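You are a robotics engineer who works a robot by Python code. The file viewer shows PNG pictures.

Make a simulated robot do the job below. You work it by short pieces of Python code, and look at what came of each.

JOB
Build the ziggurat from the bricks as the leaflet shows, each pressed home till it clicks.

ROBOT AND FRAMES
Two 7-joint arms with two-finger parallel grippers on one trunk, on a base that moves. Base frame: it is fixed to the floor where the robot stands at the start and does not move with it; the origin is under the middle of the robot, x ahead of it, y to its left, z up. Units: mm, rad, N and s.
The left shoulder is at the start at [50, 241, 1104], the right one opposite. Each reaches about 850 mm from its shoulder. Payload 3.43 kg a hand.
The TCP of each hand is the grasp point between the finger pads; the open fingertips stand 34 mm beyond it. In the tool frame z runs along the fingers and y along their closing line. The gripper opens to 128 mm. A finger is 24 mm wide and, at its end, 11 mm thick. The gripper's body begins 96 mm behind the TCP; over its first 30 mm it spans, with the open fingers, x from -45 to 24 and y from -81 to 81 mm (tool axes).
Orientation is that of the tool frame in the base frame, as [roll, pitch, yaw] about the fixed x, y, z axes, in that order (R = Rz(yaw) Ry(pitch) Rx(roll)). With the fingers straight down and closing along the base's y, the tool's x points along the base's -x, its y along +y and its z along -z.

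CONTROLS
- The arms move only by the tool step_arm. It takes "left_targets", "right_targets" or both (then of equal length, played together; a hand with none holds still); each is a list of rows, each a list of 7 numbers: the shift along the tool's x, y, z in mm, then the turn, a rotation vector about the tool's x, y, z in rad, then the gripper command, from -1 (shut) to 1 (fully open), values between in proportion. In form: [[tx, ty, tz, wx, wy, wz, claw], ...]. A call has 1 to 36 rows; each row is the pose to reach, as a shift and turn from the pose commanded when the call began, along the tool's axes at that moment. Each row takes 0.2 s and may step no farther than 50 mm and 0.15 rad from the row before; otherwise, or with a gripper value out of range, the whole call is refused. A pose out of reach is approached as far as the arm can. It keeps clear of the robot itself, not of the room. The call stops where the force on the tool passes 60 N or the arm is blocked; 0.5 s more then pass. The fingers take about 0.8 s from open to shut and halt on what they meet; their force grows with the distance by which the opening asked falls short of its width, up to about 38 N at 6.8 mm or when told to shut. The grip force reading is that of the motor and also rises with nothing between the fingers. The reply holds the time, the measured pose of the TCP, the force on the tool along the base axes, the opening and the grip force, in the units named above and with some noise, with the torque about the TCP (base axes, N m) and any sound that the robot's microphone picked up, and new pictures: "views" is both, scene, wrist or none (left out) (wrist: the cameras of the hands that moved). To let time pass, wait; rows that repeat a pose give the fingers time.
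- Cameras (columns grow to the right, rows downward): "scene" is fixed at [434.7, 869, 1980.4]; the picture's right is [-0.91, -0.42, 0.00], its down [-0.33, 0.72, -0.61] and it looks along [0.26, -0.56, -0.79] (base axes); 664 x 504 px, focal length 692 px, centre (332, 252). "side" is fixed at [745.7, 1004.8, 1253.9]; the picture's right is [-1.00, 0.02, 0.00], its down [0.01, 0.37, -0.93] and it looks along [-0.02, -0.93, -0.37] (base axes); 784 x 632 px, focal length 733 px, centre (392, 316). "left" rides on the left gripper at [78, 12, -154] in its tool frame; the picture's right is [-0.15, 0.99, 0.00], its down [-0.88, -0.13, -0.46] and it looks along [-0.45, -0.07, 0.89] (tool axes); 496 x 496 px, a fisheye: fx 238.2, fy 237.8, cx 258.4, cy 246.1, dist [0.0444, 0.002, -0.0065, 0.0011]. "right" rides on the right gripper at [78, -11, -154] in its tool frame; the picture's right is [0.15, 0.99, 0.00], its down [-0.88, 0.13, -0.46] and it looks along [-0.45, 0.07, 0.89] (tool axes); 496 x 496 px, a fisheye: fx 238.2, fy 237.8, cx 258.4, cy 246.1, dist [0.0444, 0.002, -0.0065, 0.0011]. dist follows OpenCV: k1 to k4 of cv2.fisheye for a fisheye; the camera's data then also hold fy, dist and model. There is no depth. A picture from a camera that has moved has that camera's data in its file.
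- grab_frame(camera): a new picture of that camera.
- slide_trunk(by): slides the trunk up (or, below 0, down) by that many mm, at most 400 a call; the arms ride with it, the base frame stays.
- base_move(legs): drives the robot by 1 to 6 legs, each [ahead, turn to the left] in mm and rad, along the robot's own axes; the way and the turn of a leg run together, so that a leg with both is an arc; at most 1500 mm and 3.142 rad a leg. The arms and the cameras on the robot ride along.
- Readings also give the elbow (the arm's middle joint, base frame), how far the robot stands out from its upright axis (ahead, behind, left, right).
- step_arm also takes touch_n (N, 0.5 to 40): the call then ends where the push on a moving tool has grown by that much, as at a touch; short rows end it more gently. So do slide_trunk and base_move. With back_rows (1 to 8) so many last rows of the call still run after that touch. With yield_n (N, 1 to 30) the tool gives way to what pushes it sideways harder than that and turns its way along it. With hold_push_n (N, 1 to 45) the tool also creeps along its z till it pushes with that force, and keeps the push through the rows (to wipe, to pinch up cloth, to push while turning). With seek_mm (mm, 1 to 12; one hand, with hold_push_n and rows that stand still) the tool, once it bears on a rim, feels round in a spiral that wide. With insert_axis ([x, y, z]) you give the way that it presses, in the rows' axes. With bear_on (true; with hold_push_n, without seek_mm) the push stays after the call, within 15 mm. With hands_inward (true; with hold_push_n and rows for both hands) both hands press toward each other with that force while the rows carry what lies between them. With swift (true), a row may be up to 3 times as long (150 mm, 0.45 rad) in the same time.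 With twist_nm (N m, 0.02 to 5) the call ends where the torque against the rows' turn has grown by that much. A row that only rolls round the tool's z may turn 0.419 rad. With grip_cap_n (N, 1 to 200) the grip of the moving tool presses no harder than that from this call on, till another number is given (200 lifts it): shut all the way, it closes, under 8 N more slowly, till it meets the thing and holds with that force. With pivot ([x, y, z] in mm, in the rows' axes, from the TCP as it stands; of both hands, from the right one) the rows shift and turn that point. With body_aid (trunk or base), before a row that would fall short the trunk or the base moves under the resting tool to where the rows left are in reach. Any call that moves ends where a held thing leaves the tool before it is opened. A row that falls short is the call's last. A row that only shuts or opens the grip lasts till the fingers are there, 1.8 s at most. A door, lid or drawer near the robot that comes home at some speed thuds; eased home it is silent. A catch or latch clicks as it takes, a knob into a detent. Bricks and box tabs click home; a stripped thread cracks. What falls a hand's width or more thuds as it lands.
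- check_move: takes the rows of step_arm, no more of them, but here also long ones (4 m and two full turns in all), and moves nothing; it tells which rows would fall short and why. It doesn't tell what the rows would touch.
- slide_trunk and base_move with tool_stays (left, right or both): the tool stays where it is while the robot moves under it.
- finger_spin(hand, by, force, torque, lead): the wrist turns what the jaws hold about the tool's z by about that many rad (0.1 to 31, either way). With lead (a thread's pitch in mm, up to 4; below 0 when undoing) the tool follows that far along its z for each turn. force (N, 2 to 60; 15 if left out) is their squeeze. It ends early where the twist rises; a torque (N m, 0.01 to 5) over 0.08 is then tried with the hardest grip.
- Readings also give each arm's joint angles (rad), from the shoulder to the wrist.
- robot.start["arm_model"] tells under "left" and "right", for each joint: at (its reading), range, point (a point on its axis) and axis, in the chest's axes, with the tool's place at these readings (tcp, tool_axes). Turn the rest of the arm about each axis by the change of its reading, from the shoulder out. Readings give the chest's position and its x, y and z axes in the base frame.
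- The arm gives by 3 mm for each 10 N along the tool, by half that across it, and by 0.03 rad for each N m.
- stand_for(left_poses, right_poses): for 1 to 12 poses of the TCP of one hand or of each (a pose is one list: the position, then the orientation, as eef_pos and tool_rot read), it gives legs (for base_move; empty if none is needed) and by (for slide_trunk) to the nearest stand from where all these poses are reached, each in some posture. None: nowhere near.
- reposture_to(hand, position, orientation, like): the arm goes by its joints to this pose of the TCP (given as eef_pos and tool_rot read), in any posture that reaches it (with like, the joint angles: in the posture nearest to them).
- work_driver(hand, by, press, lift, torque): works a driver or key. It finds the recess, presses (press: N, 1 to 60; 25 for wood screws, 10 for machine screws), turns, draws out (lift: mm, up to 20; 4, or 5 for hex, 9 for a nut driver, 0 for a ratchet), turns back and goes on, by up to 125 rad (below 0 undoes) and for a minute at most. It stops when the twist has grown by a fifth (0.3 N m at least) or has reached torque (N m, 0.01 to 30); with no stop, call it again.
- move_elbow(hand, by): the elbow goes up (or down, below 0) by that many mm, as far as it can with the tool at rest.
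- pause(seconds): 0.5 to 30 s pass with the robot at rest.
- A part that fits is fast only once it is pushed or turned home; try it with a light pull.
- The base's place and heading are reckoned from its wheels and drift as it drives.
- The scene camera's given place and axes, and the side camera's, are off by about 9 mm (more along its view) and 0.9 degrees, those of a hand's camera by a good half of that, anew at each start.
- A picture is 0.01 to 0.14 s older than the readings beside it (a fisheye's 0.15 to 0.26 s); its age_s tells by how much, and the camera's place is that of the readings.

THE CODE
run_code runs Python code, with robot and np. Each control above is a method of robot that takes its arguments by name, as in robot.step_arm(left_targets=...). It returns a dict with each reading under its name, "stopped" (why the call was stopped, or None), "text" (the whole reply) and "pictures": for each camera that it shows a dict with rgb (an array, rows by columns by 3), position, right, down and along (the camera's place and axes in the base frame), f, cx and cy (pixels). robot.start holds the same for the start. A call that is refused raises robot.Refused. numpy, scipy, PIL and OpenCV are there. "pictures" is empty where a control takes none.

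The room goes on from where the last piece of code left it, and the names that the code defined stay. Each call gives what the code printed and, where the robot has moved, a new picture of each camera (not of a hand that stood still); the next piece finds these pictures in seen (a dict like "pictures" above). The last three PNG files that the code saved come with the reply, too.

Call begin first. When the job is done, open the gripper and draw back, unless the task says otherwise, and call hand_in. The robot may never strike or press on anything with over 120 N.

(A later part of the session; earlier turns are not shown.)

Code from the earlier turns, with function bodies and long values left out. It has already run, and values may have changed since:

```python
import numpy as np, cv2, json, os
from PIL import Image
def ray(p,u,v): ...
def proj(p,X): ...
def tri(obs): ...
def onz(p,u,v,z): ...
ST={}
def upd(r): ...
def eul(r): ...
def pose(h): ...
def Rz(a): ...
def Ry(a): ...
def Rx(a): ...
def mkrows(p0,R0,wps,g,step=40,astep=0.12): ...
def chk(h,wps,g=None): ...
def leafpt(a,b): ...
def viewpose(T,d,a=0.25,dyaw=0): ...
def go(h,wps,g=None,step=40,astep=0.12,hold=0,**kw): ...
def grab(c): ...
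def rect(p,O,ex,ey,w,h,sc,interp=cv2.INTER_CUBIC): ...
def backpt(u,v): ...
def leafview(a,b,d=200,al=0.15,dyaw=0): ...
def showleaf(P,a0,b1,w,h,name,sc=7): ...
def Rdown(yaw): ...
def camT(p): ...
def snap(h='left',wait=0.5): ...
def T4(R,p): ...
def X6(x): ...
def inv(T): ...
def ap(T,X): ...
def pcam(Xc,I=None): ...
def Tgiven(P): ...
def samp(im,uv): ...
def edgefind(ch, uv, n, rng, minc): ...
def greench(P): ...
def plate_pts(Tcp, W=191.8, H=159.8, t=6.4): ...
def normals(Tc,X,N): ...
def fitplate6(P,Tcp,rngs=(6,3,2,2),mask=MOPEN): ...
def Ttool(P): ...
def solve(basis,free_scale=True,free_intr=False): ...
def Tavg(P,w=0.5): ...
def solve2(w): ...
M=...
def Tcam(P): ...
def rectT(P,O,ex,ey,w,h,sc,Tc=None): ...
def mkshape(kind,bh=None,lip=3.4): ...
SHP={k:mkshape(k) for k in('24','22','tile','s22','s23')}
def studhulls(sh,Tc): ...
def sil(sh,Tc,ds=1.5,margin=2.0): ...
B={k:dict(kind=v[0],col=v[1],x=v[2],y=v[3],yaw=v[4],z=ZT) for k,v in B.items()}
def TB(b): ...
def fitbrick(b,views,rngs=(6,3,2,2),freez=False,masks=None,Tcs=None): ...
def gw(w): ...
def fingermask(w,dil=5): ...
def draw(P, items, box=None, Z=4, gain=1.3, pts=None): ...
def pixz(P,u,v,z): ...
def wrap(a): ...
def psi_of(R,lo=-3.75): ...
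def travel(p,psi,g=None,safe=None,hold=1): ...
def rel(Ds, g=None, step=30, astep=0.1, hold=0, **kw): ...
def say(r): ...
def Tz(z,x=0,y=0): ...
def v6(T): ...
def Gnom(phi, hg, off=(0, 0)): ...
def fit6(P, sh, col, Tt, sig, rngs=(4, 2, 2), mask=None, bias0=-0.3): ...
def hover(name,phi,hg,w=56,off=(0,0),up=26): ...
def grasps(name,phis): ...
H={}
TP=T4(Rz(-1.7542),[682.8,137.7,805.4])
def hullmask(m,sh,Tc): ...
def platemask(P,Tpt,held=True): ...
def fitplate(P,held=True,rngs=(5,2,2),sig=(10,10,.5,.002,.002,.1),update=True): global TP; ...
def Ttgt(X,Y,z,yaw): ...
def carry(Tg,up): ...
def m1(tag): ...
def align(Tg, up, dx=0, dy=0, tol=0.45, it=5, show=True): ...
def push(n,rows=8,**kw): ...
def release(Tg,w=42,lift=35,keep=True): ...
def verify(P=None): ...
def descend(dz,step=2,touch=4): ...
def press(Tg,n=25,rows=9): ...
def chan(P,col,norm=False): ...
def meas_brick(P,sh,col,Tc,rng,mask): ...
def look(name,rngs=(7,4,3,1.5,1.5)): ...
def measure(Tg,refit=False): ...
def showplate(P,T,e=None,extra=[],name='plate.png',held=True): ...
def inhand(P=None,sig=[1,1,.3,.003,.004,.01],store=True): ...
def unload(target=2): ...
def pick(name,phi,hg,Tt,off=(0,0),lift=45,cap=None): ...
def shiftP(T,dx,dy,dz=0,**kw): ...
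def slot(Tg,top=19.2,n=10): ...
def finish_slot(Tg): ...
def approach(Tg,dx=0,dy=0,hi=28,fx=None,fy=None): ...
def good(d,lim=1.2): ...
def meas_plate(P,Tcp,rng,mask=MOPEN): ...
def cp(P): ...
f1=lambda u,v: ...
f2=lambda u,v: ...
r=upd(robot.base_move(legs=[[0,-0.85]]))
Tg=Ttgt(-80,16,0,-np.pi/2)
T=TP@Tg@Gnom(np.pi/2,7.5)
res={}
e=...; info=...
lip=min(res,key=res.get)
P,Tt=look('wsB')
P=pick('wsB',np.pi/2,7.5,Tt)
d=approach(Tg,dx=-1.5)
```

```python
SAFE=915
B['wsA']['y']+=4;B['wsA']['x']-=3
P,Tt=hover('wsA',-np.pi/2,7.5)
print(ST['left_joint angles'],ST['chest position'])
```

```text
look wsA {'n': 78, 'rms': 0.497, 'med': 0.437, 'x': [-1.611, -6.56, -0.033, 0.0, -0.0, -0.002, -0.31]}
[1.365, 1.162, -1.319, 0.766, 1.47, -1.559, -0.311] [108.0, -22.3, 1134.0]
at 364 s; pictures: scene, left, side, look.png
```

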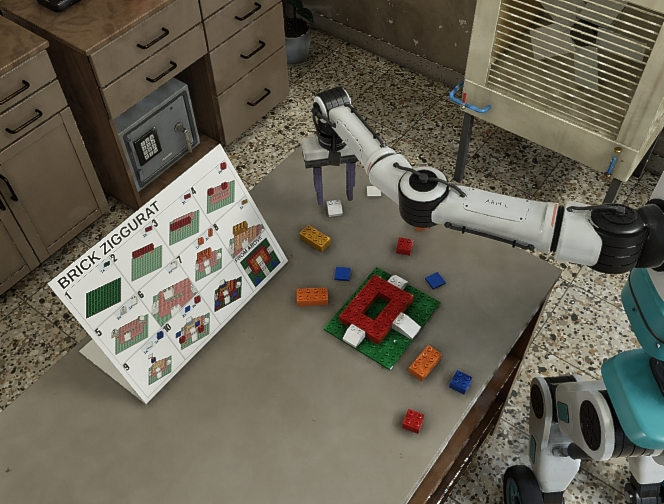

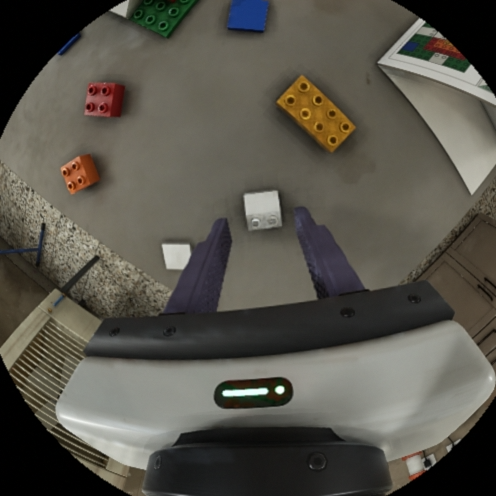

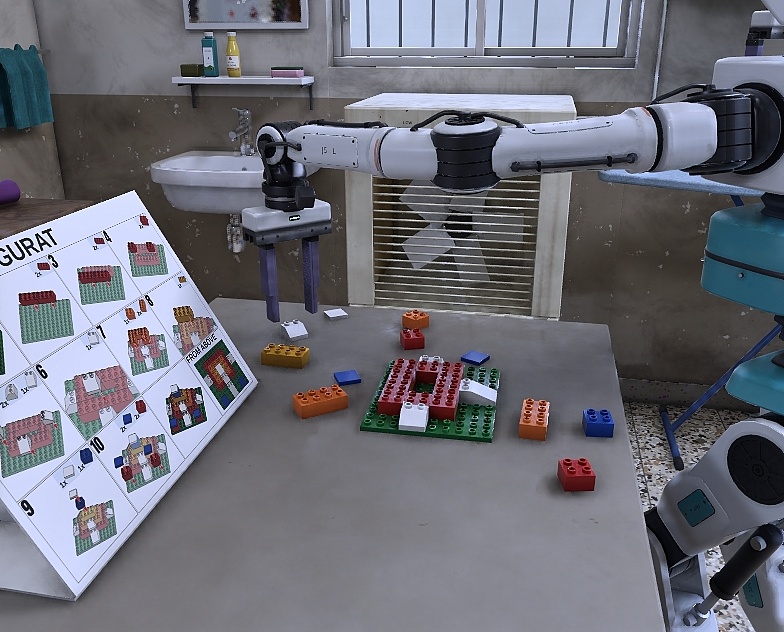

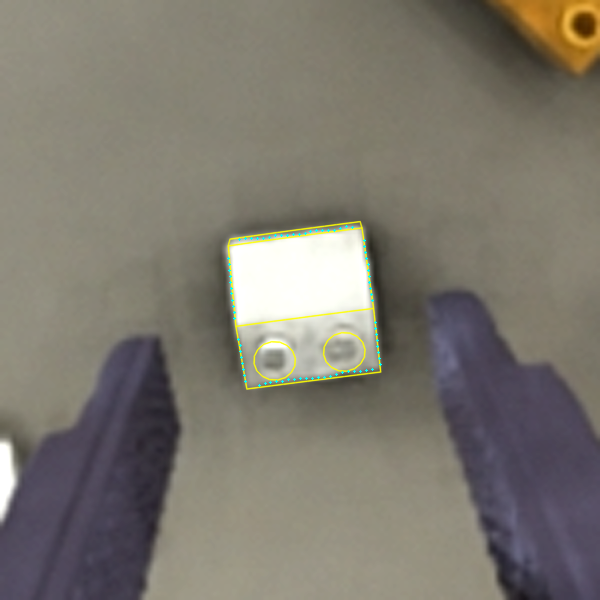

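```python
P=pick('wsA',-np.pi/2,7.5,Tt)
best=None
for zb in(0,1.5,3,4.5,6):
    sh=dict(SHP['s22']);V=sh['V'].copy();V[V[:,2]==0,2]=zb;sh['V']=V
    T1,info,e=fit6(P,sh,'white',H['T'],[.2,1,.2,.003,.003,.006],bias0=0);print(zb,info)
    sc=info['rms']+abs(info['x'][6])*.7
    if best is None or sc<best[0]: best=(sc,T1,sh)
H['T']=best[1]
Image.fromarray(draw(P,[(best[2],inv(M)@H['T'],(255,255,0))],box=(225,185,70,75),Z=7,gain=1.)).save('hand.png')
Tg=Ttgt(0,-16,19.2,0)
d=approach(Tg,hi=12)
```

```text
down 86 0.659 err [ 1.893  0.988  0.065 -0.001  0.005 -0.012] F [-0.9, 0.3, -0.3]
grip 30.6 38.3 [0.1, -0.3, 0.3]
inhand 22 0.17 off [ 0.605  0.767  0.032 -0.     0.005 -0.013] w 30.6
0 {'n': 22, 'rms': 0.159, 'med': 0.138, 'x': [-0.0, 0.306, 0.004, -0.0, -0.0, 0.0, -0.011]}
1.5 {'n': 22, 'rms': 0.157, 'med': 0.132, 'x': [0.0, -0.132, -0.002, 0.0, -0.0, 0.0, 0.005]}
3 {'n': 25, 'rms': 0.548, 'med': 0.129, 'x': [-0.005, -0.59, -0.01, 0.0, -0.0, 0.0, 0.003]}
4.5 {'n': 26, 'rms': 0.458, 'med': 0.139, 'x': [-0.009, -1.019, -0.016, 0.0, -0.0, 0.0, 0.015]}
6 {'n': 26, 'rms': 0.371, 'med': 0.135, 'x': [-0.013, -1.465, -0.022, 0.0, -0.0, 0.0, 0.026]}
 rel [ 2.45 -0.2  12.88] [-0.008  0.005  0.001] [37, 51, 0, 72] 0.208
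 rel [ 0.35  0.48 11.56] [-0.003 -0.     0.002] [37, 51, 0, 72] 0.227
 rel [0.92 0.46 7.7 ] [-0.002 -0.     0.001] [36, 51, 0, 73] 0.242
 rel [-0.08 -0.08  6.97] [-0.003 -0.001  0.002] [37, 51, 0, 73] 0.23
   >> stopped in row 6 (left hand): the force on the tool changed by as much as was asked; the commanded pose now lies on the row's line, as far along as the tool got
 rel [ 0.25 -0.16  4.59] [-0.002 -0.     0.002] [36, 52, 0, 73] 0.225
F [-0.02, -0.49, -0.52] [0.02, 0.01, -0.02]
at 377 s; pictures: scene, left, side, hand.png, plate.png
```

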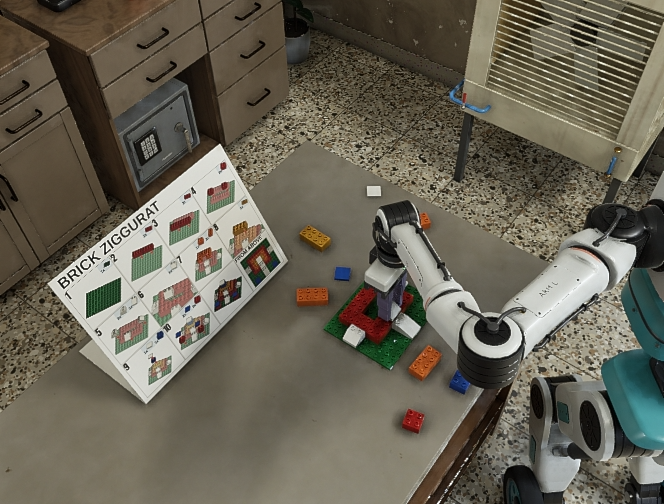

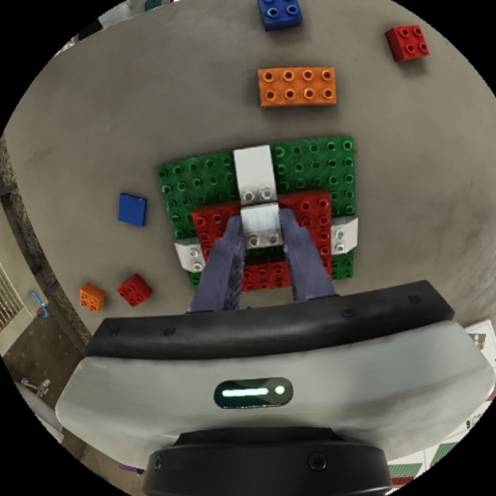

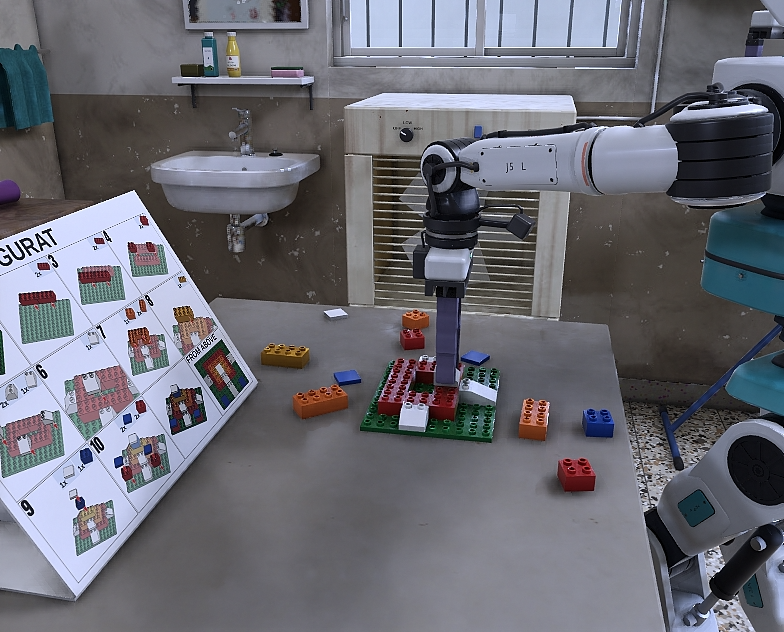

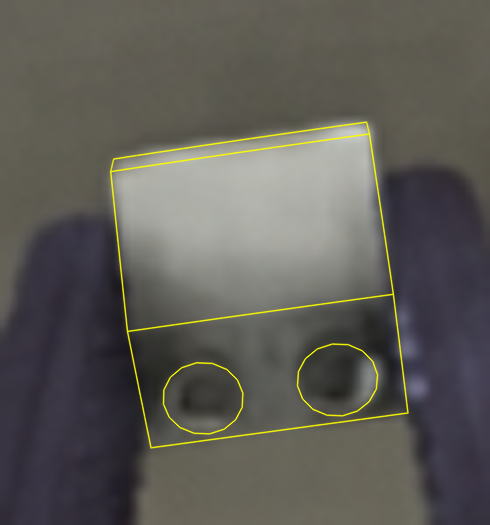

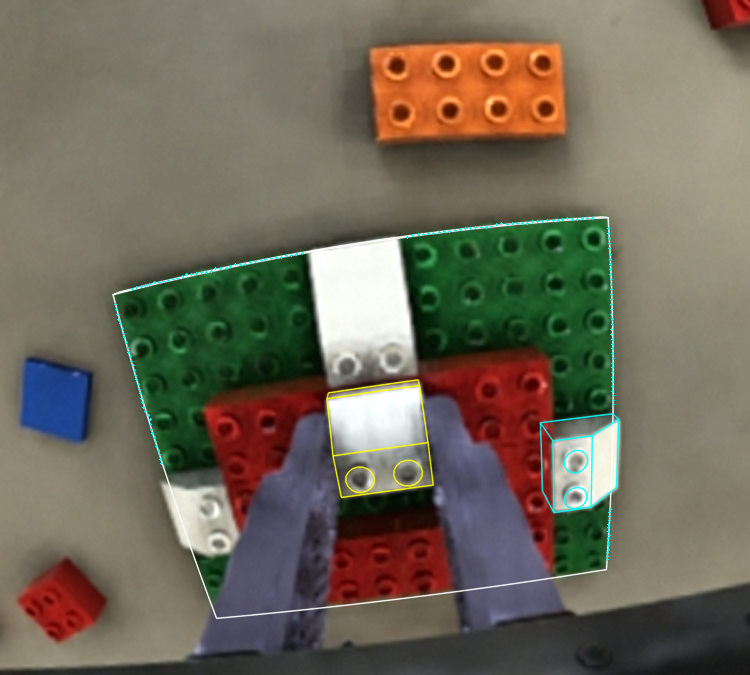

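```python
ok=press(Tg)
if ok:
    release(Tg);verify()
    SAFE=925
    grasps('o22',[0,np.pi/2,np.pi,-np.pi/2])
    P,Tt=hover('o22',np.pi,8)
```

```text
>> heard: click
push [-2.6, 0.6, 22.1] [-0.91, 1.8, 19.82] [670.2, 140.2, 866.9] w 30.6
 rel [ 0.07 -0.55 -0.28] [0.005 0.001 0.001] [35, 52, 0, 73] 0.242
CLICK True [-2.7, 1.16, 21.95]
  unloaded [-0.52, 0.19, -0.66]
open 42.3 [-0.4, -0.1, -0.4]
plate {'n': [36, 50, 0, 71], 'rms': 0.268, 'x': [-0.178, 0.716, 0.223, 0.0, -0.0, -0.001, -0.219]} [687.072 138.791 805.4  ]
o22 0 psi 2.32
o22 1.57 psi -2.39
o22 3.14 psi -0.82
o22 -1.57 psi 0.75
look o22 {'n': 80, 'rms': 0.158, 'med': 0.115, 'x': [-2.135, 3.696, 0.029, -0.0, -0.0, 0.001, -0.154]}
at 388 s; pictures: scene, left, side, plate.png, look.png
```

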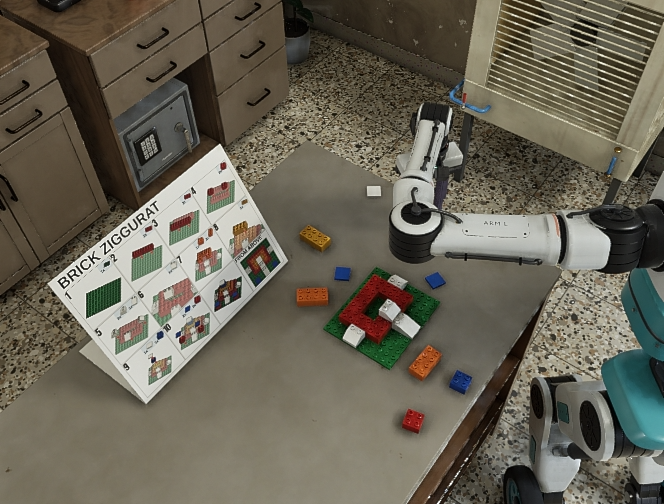

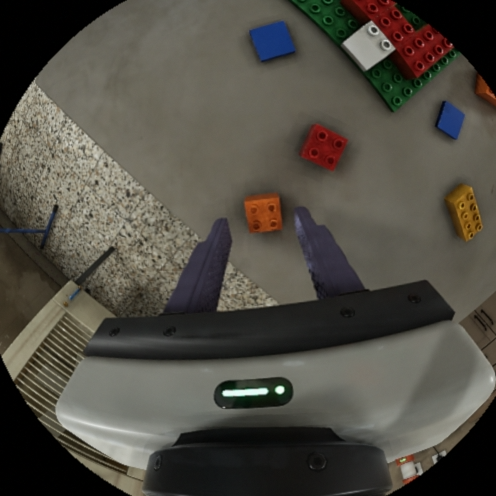

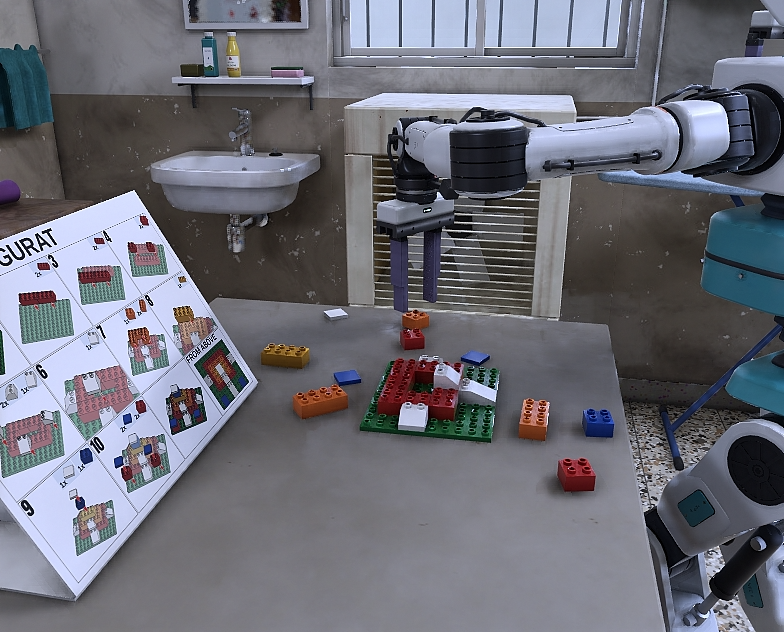

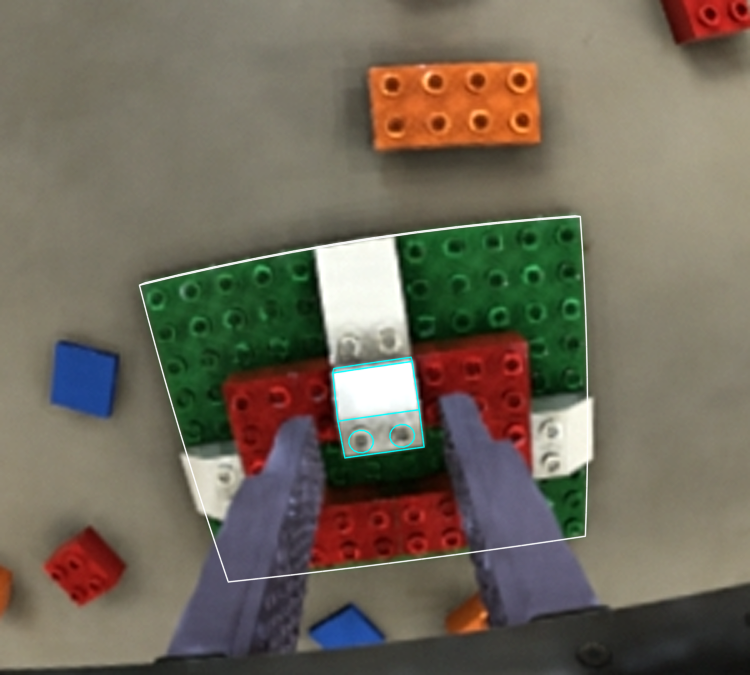

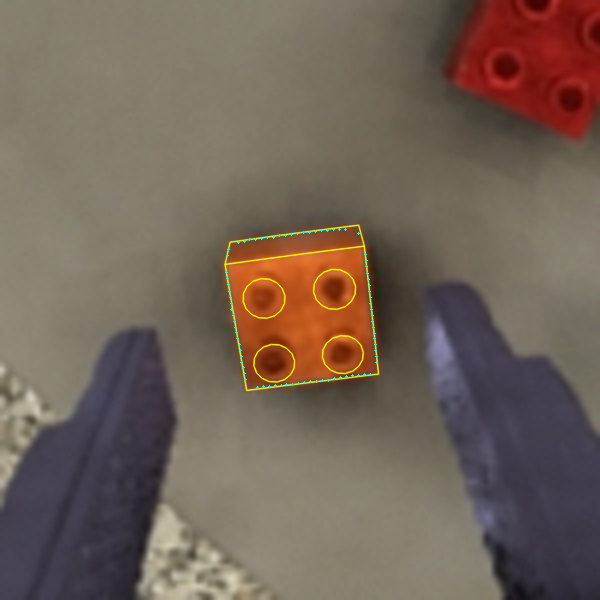

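```python
P=pick('o22',np.pi,8,Tt,off=(6,0))
Tg=Ttgt(0,32,19.2,np.pi/2)
d=approach(Tg,hi=28)
if good(d,.9):
    ok=press(Tg,n=20)
    if ok:
        inhand(H['P'],store=False)
        release(Tg);verify()
grasps('o24a',[np.pi/2,-np.pi/2]);grasps('o24b',[np.pi/2,-np.pi/2])
```

```text
down 94 0.162 err [ 0.704  1.466 -1.125 -0.003 -0.002 -0.006] F [0.6, -0.6, -0.5]
grip 30.6 38.0 [0.1, -0.6, -0.3]
inhand 51 0.178 off [ 0.826  0.774 -1.124  0.    -0.002 -0.013] w 30.6
 rel [ 0.09  2.05 28.09] [ 0.004  0.008 -0.012] [54, 54, 25, 72] 0.192
 rel [-0.37 -0.12 28.21] [ 0.002 -0.007  0.006] [53, 54, 24, 73] 0.18
 rel [-0.36 -0.1  28.23] [ 0.002 -0.007  0.006] [53, 54, 24, 73] 0.178
 rel [-0.02  0.09  6.9 ] [ 0.001 -0.007  0.005] [54, 54, 38, 73] 0.201
   >> stopped in row 7 (left hand): the force on the tool changed by as much as was asked; the commanded pose now lies on the row's line, as far along as the tool got
 rel [ 0.08 -0.44  3.34] [ 0.002 -0.007  0.004] [52, 55, 41, 72] 0.228
F [0.27, 0.18, 0.02] [0.04, 0.0, -0.02]
   >> heard: click
push [-0.7, 1.3, 19.1] [-0.36, 1.84, 16.36] [724.5, 130.6, 867.2] w 30.6
 rel [ 0.08 -0.47  0.31] [ 0.006 -0.007  0.005] [53, 54, 41, 73] 0.218
CLICK True [-0.52, 1.91, 20.61]
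inhand 40 0.177 off [ 0.868  0.739 -1.14   0.    -0.002 -0.013] w 30.6
  unloaded [0.39, 0.36, 2.29]
open 42.6 [-0.3, 0.6, -0.5]
plate {'n': [54, 55, 36, 71], 'rms': 0.211, 'x': [1.745, 0.002, 0.066, 0.0, 0.0, 0.002, -0.237]} [687.384 135.969 805.4  ]
o24a 1.57 psi -1.07
o24a -1.57 psi 2.07
o24b 1.57 psi -3.38
o24b -1.57 psi -0.23
at 409 s; pictures: scene, left, side, hand.png, plate.png
```

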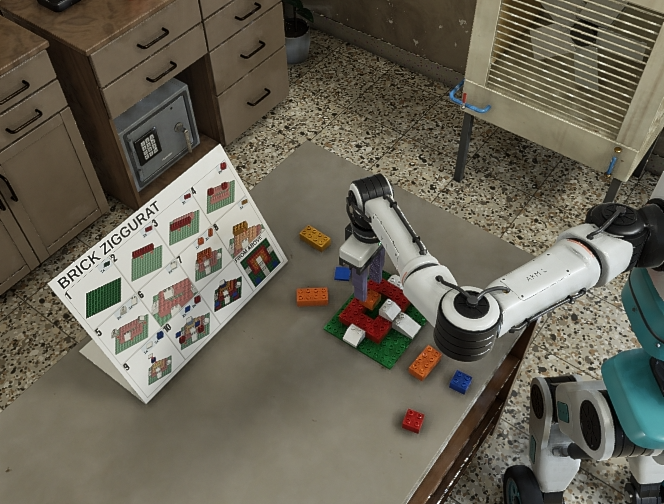

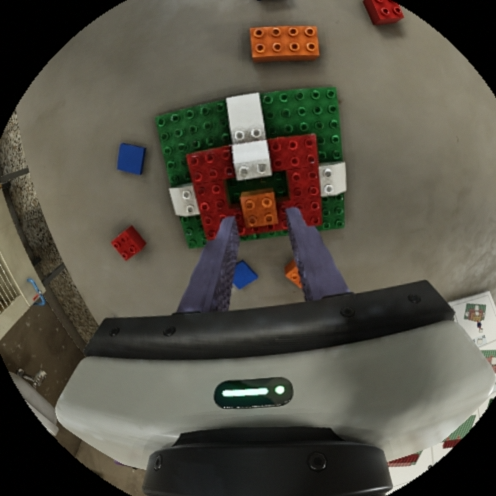

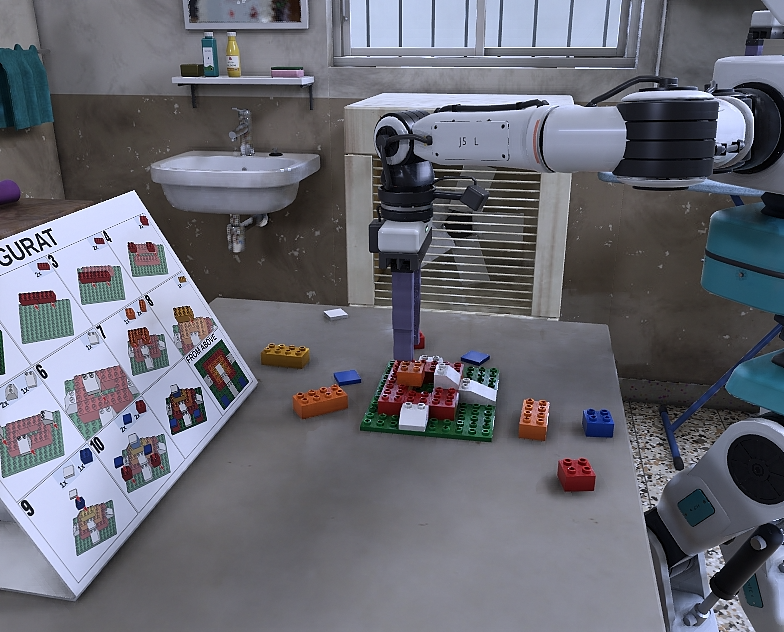

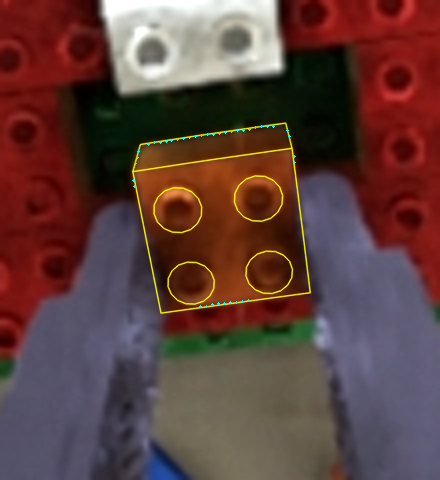

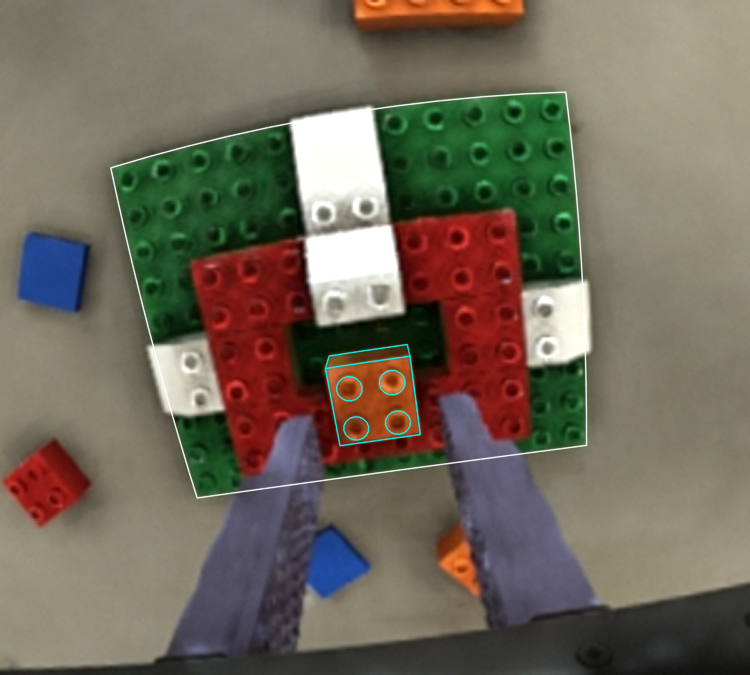

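```python
P,Tt=hover('o24a',np.pi/2,8,w=88,off=(0,-1.5))
for nm,phi in(('o24b',-np.pi/2),('b22',np.pi),('b22',np.pi/2),('b22',-np.pi/2)):
    T=TB(B[nm])@Gnom(phi,8);print(nm,round(psi_of(T[:3,:3]),2),chk('left',[(np.array([700,150,925.]),Rdown(-.4)),(T[:3,3]*[1,1,0]+[0,0,925],T[:3,:3]),(T[:3,3],T[:3,:3])])[:330])
```

```text
look o24a {'n': 125, 'rms': 0.137, 'med': 0.086, 'x': [0.988, 2.326, 0.074, 0.0, -0.0, 0.006, -0.144]}
o24b -0.23 left hand would fall short: row 2, 3 (row 2: joint 2, 6 at its end (1 is at the shoulder); short by 48.0 mm and 0.052 rad; another posture of the arm reaches the last pose; with body_aid the robot looks for a place from which the rows are in reach)
b22 -0.09 left hand would fall short: row 2, 3 (row 2: joint 2, 6 at its end (1 is at the shoulder); short by 120.0 mm and 0.175 rad; another posture of the arm reaches the last pose; with body_aid the robot looks for a place from which the rows are in reach)
b22 -1.66 left hand would fall short: row 2, 3 (row 2: joint 2, 6 at its end (1 is at the shoulder); short by 119.0 mm and 0.681 rad; another posture of the arm reaches the last pose; with body_aid the robot looks for a place from which the rows are in reach)
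b22 1.48 left hand would fall short: row 2, 3 (row 2: joint 2, 6 at its end (1 is at the shoulder); short by 119.0 mm and 1.03 rad; another posture of the arm reaches the last pose; with body_aid the robot looks for a place from which the rows are in reach)
at 412 s; pictures: scene, left, side, look.png
```

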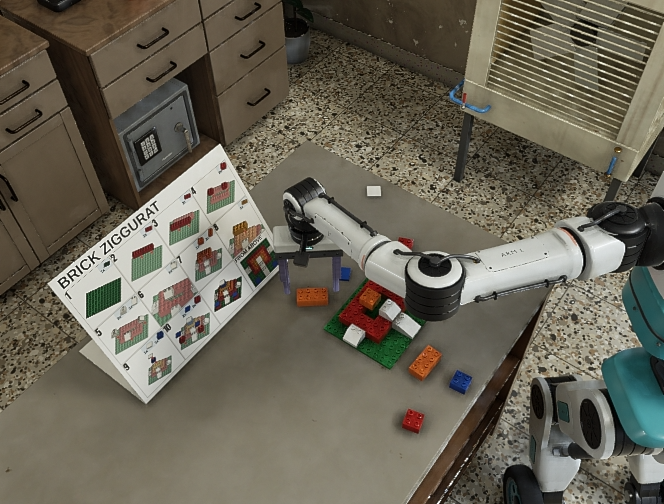

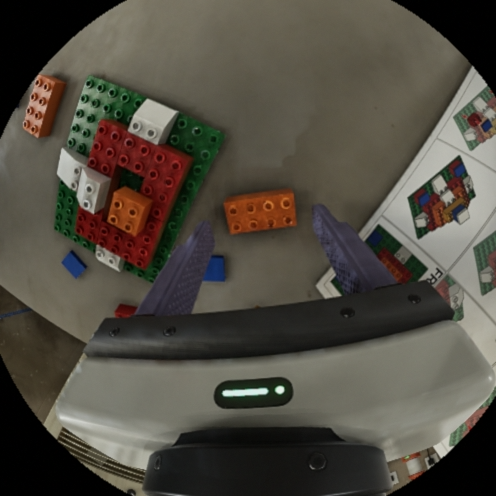

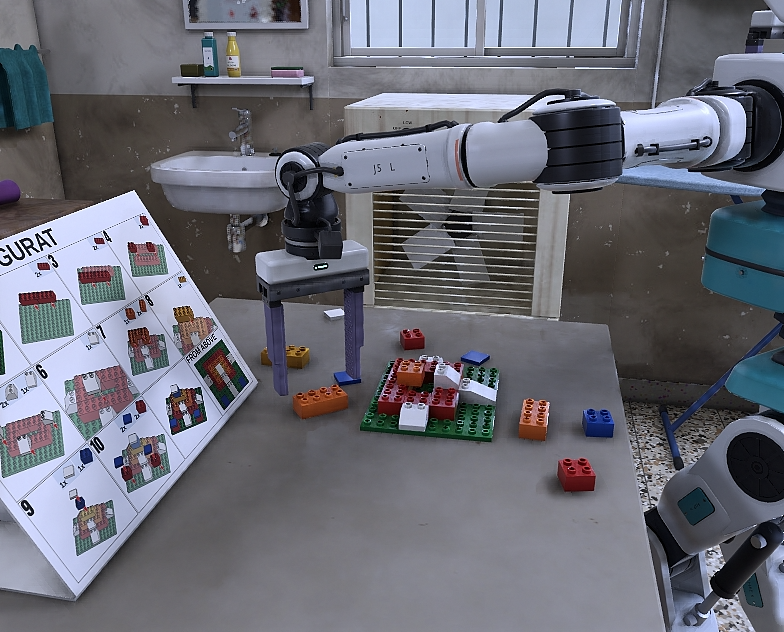

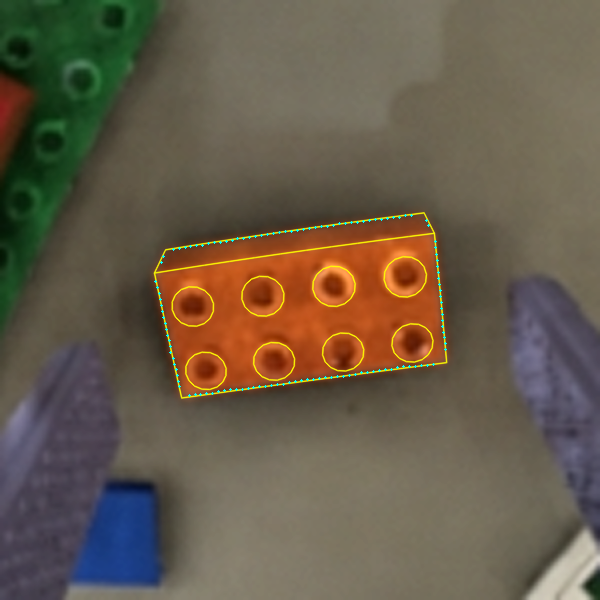

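```python
P=pick('o24a',np.pi/2,8,Tt,off=(0,-1.5))
Tg=Ttgt(32,16,19.2,np.pi/2)
d=approach(Tg,dx=1.8)
if good(d,.9):
    ok=press(Tg)
    if ok:
        release(Tg,w=73);verify()
```

```text
down 142 0.123 err [ 0.437  0.321 -0.18  -0.001 -0.002 -0.007] F [0.3, -0.6, 0.5]
grip 62.3 37.9 [0.2, -0.5, -0.6]
inhand 96 0.12 off [-0.007  0.753  0.351 -0.    -0.001 -0.012] w 62.3
 rel [ 1.64  1.38 28.1 ] [-0.003 -0.     0.002] [20, 55, 73, 57] 0.223
 rel [ 2.02 -0.34 27.72] [ 0.004  0.005 -0.008] [20, 56, 75, 56] 0.198
 rel [ 2.08 -0.18 27.67] [-0.004 -0.     0.001] [21, 55, 74, 57] 0.228
 rel [ 2.36 -0.71  7.67] [-0.004 -0.    -0.   ] [15, 55, 72, 57] 0.22
 rel [0.42 0.51 6.21] [ 0.008 -0.003  0.   ] [21, 56, 70, 55] 0.236
 rel [0.36 0.38 7.51] [ 0.005  0.006 -0.   ] [23, 55, 70, 55] 0.226
   >> stopped in row 8 (left hand): the force on the tool changed by as much as was asked; the commanded pose now lies on the row's line, as far along as the tool got
 rel [-0.17 -0.01  2.89] [ 0.005  0.004 -0.001] [19, 56, 69, 57] 0.233
F [0.06, -0.06, 0.14] [-0.04, -0.01, 0.0]
   >> heard: click
push [-0.7, 2.1, 23.3] [-0.81, 2.01, 19.46] [696.4, 100.9, 866.7] w 62.3
 rel [-0.09  0.12 -0.6 ] [0.    0.001 0.001] [23, 56, 69, 57] 0.193
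CLICK True [-1.02, 2.42, 23.12]
  unloaded [-0.35, -0.12, -0.84]
open 73.5 [0.1, 1.5, 0.0]
plate {'n': [28, 55, 66, 54], 'rms': 0.218, 'x': [-0.381, 0.06, -0.216, 0.0, -0.0, -0.0, -0.284]} [687.25  136.295 805.4  ]
at 435 s; pictures: scene, left, side, hand.png, plate.png
```

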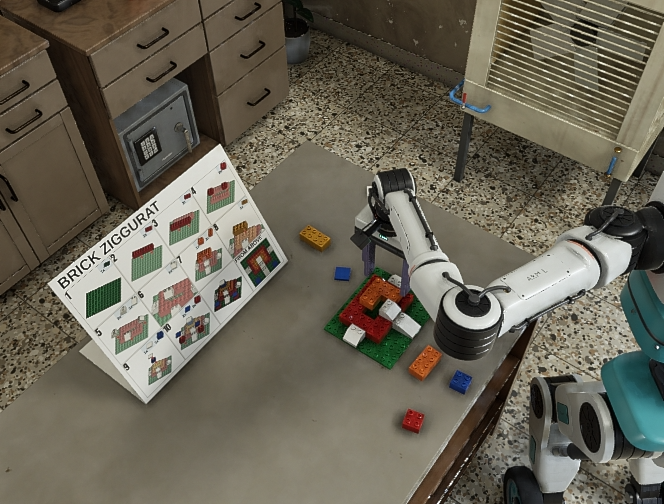

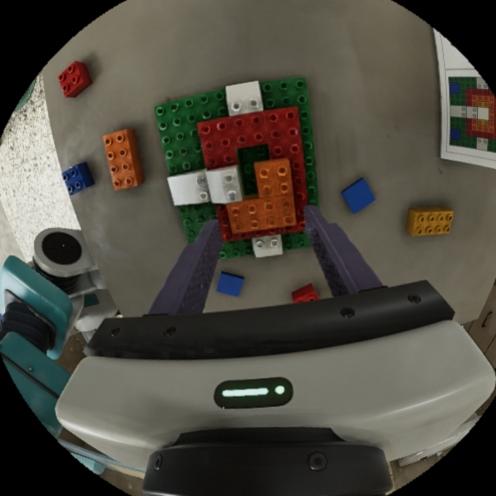

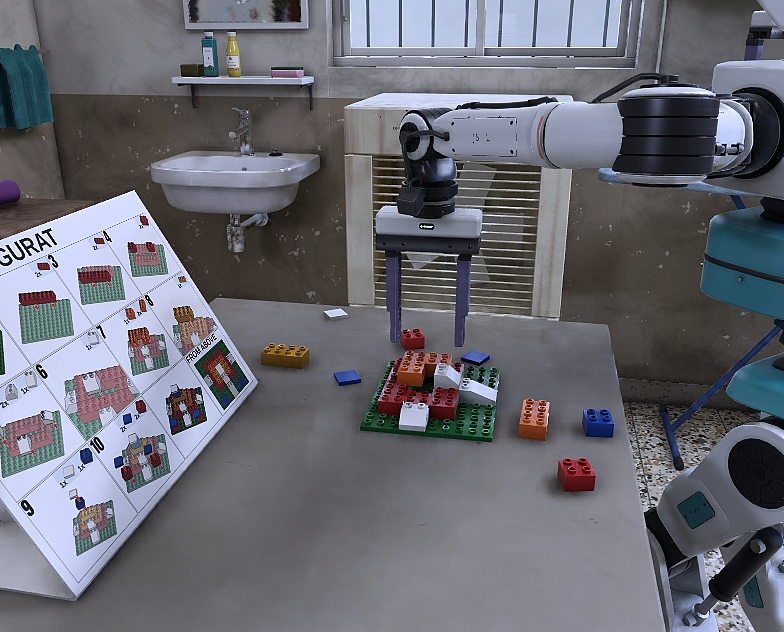

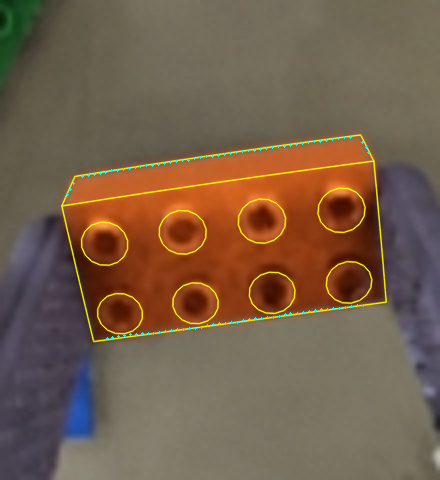

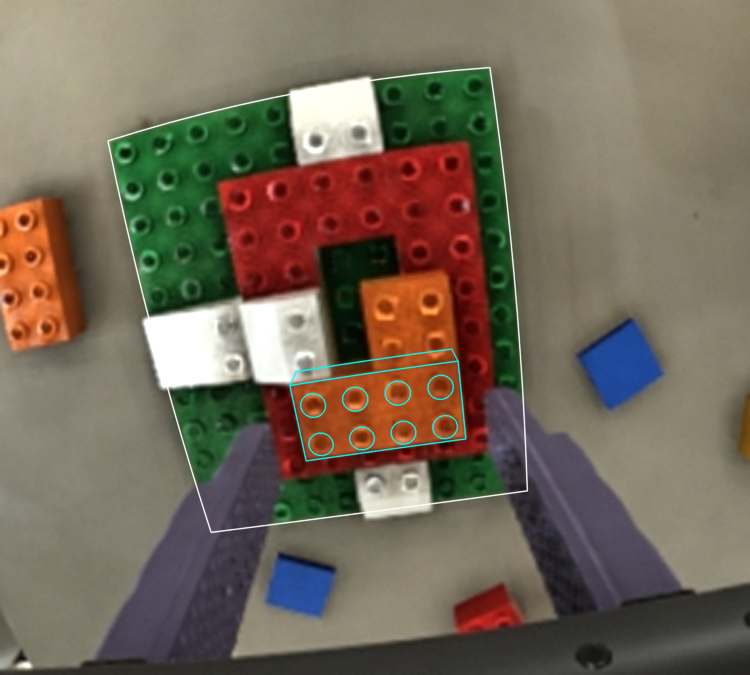

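```python
def turnbase(a):
    hd=ST['robot x, y, heading'];c=np.array([hd[0],hd[1],0]);q=Rz(-a/2)@(np.array([690,100,0])-c)+c
    travel([q[0],q[1],990],-0.3)
    r=upd(robot.base_move(legs=[[0,a]]));say(r);print(ST['robot x, y, heading'],ST['chest position'],r['stopped'])
turnbase(0.19)
P,Tt=hover('o24b',-np.pi/2,8,w=88,off=(0,1.5));print(ST['left_joint angles'])
```

```text
[111.2, -23.6, -0.862] [107.3, -21.5, 1127.1] None
look o24b {'n': 125, 'rms': 0.11, 'med': 0.083, 'x': [-0.514, -0.912, 0.041, 0.0, -0.0, 0.004, -0.207]}
[1.26, 2.4, -1.564, 2.353, 1.59, -1.265, 0.581]
at 442 s; pictures: scene, right, left, side, look.png
```

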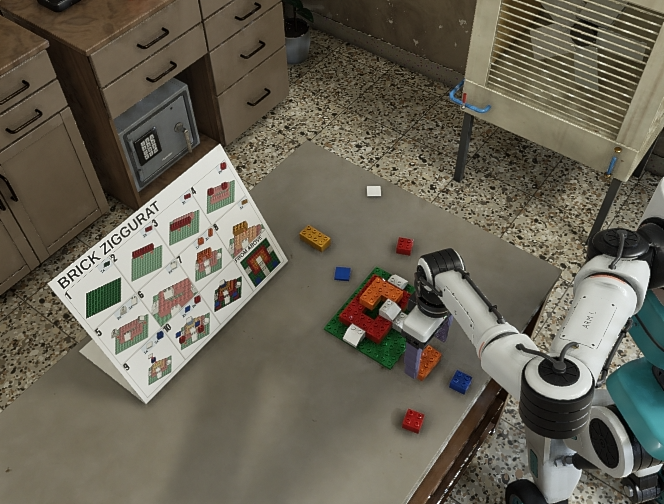

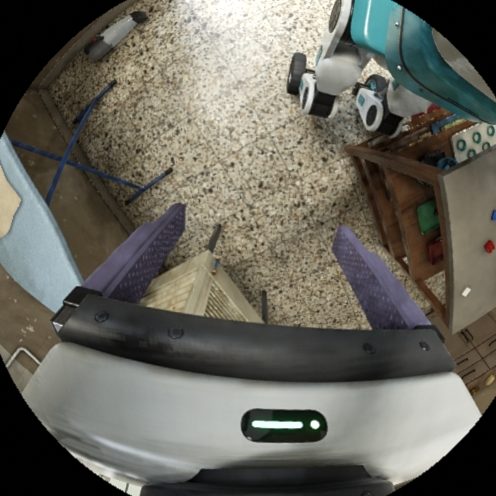

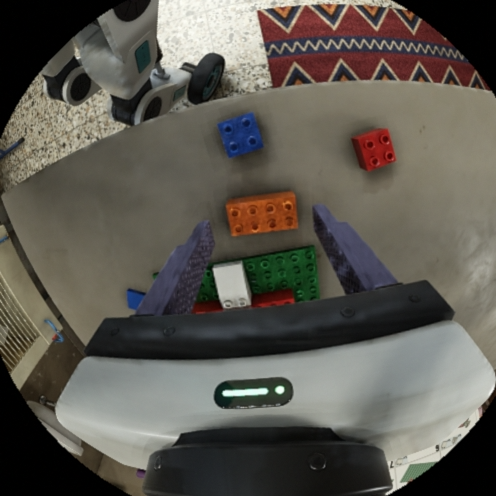

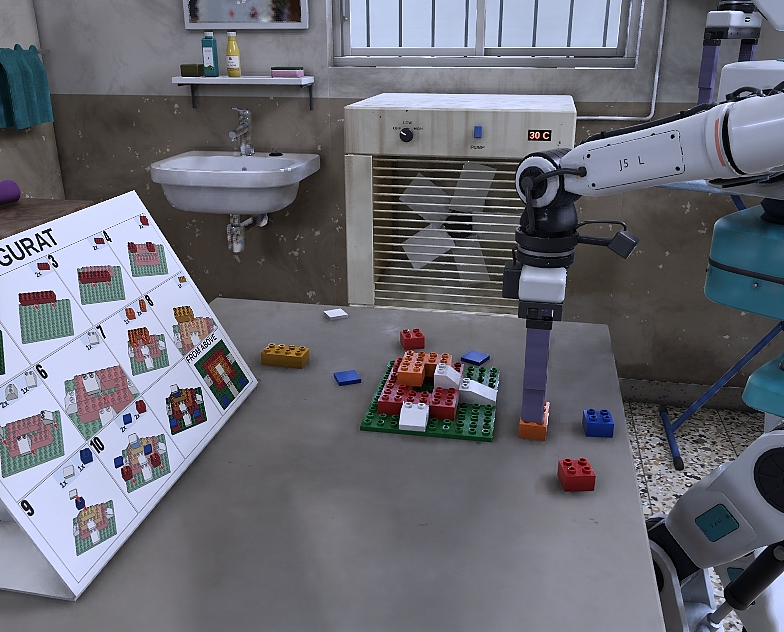

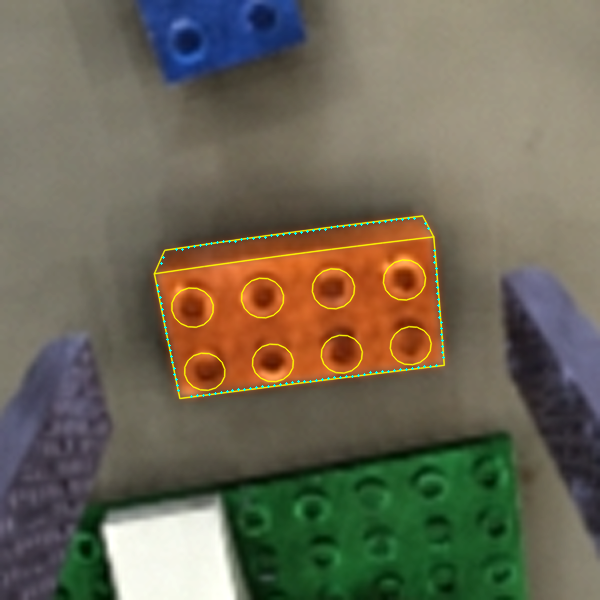

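```python
P=pick('o24b',-np.pi/2,8,Tt,off=(0,1.5))
Tg=Ttgt(-32,16,19.2,np.pi/2)
d=approach(Tg,dx=-1.8)
if good(d,.9):
    ok=press(Tg)
    if ok:
        release(Tg,w=73);verify()
grasps('yellow',[0,np.pi])
T=TB(B['yellow'])@Gnom(np.pi,8);print(chk('left',[(T[:3,3]*[1,1,0]+[0,0,925],T[:3,:3]),(T[:3,3],T[:3,:3])])[:330])
```

```text
down 141 0.234 err [ 1.774  0.931  1.542 -0.001  0.    -0.015] F [-0.2, -0.3, 0.1]
grip 62.7 38.4 [-0.1, 0.2, -0.3]
inhand 97 0.161 off [-0.451  0.799  1.477  0.     0.001 -0.016] w 62.7
 rel [-2.42  1.07 28.72] [-0.005  0.002 -0.001] [56, 21, 64, 71] 0.184
 rel [-1.71  0.21 28.09] [ 0.    -0.005 -0.001] [55, 20, 64, 70] 0.206
 rel [-2.22  0.39  7.62] [ 0.    -0.005 -0.002] [57, 20, 65, 71] 0.229
 rel [-0.21  0.01  5.72] [ 0.002  0.006 -0.001] [56, 21, 64, 70] 0.217
 rel [-0.24  0.05  6.58] [ 0.003  0.006 -0.001] [56, 22, 64, 69] 0.22
   >> stopped in row 7 (left hand): the force on the tool changed by as much as was asked; the commanded pose now lies on the row's line, as far along as the tool got
 rel [0.02 0.11 3.06] [ 0.003  0.006 -0.002] [56, 20, 64, 68] 0.203
F [-0.08, -0.06, 0.19] [0.0, 0.01, -0.04]
   >> heard: click
push [-1.1, 0.6, 24.0] [-1.71, 1.4, 19.48] [709.7, 165.4, 869.4] w 62.7
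 rel [ 0.07  0.12 -0.21] [ 0.002  0.002 -0.002] [56, 21, 64, 68] 0.238
CLICK True [-2.42, 2.43, 24.83]
  unloaded [-0.74, 0.69, 3.03]
open 73.4 [-0.4, 0.3, 1.0]
plate {'n': [56, 29, 63, 59], 'rms': 0.211, 'x': [0.23, -1.236, 0.08, -0.0, 0.001, 0.002, -0.237]} [685.926 135.885 805.4  ]
yellow 0 psi -3.37
yellow 3.14 psi -0.23
every row is in reach
at 465 s; pictures: scene, left, side, hand.png, plate.png
```

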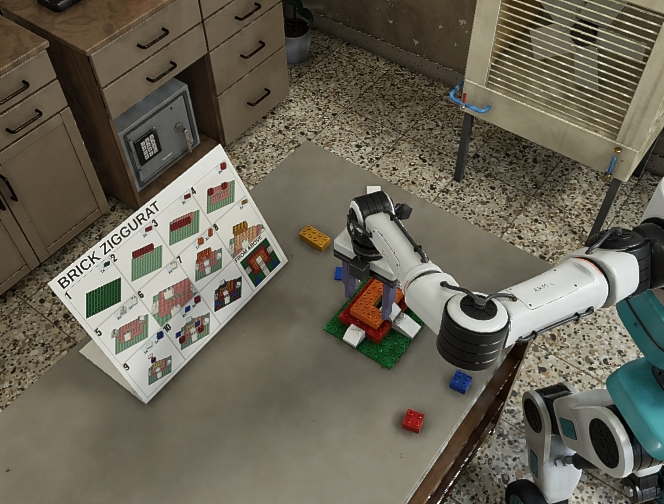

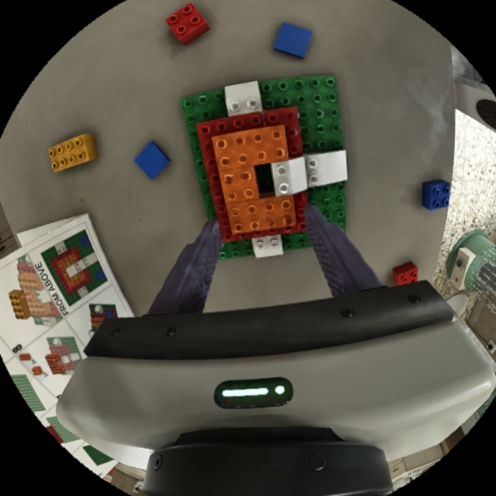

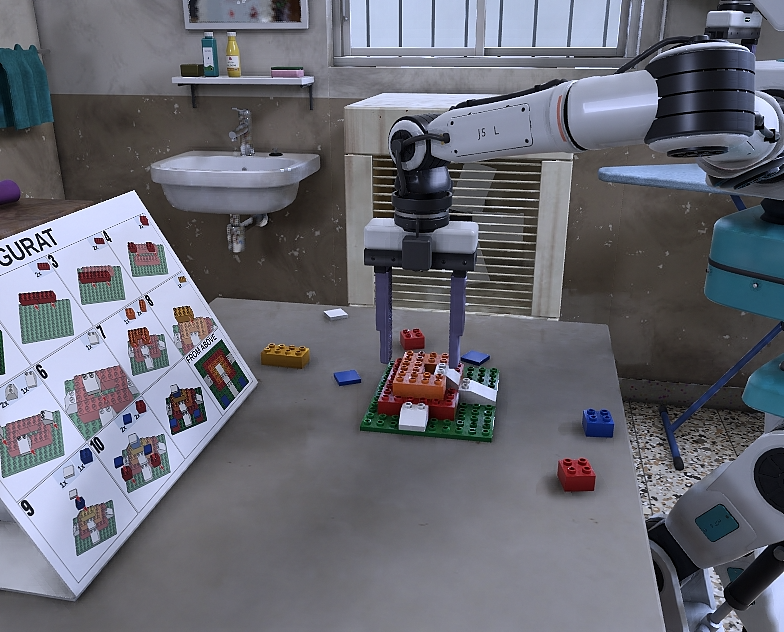

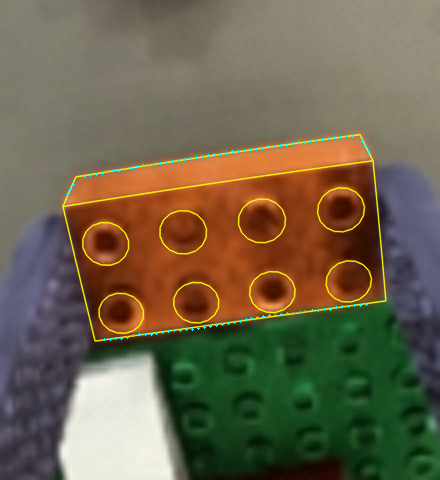

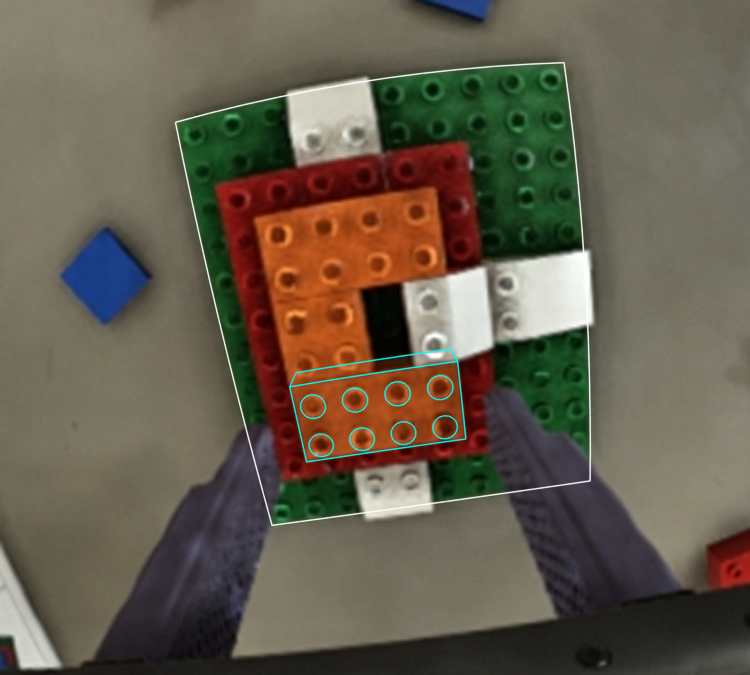

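```python
SAFE=930
P,Tt=hover('yellow',np.pi,8,w=54);print(ST['left_joint angles'],v6(Tt@Gnom(np.pi,8)))
```

```text
look yellow {'n': 119, 'rms': 0.292, 'med': 0.128, 'x': [-0.613, 4.223, -0.026, -0.0, 0.0, 0.005, -0.128]}
[1.236, 1.019, -0.92, 0.726, 1.183, -1.672, 0.264] [ 1.145  4.01  28.161  0.001  0.002 -0.004]
at 470 s; pictures: scene, left, side, look.png
```

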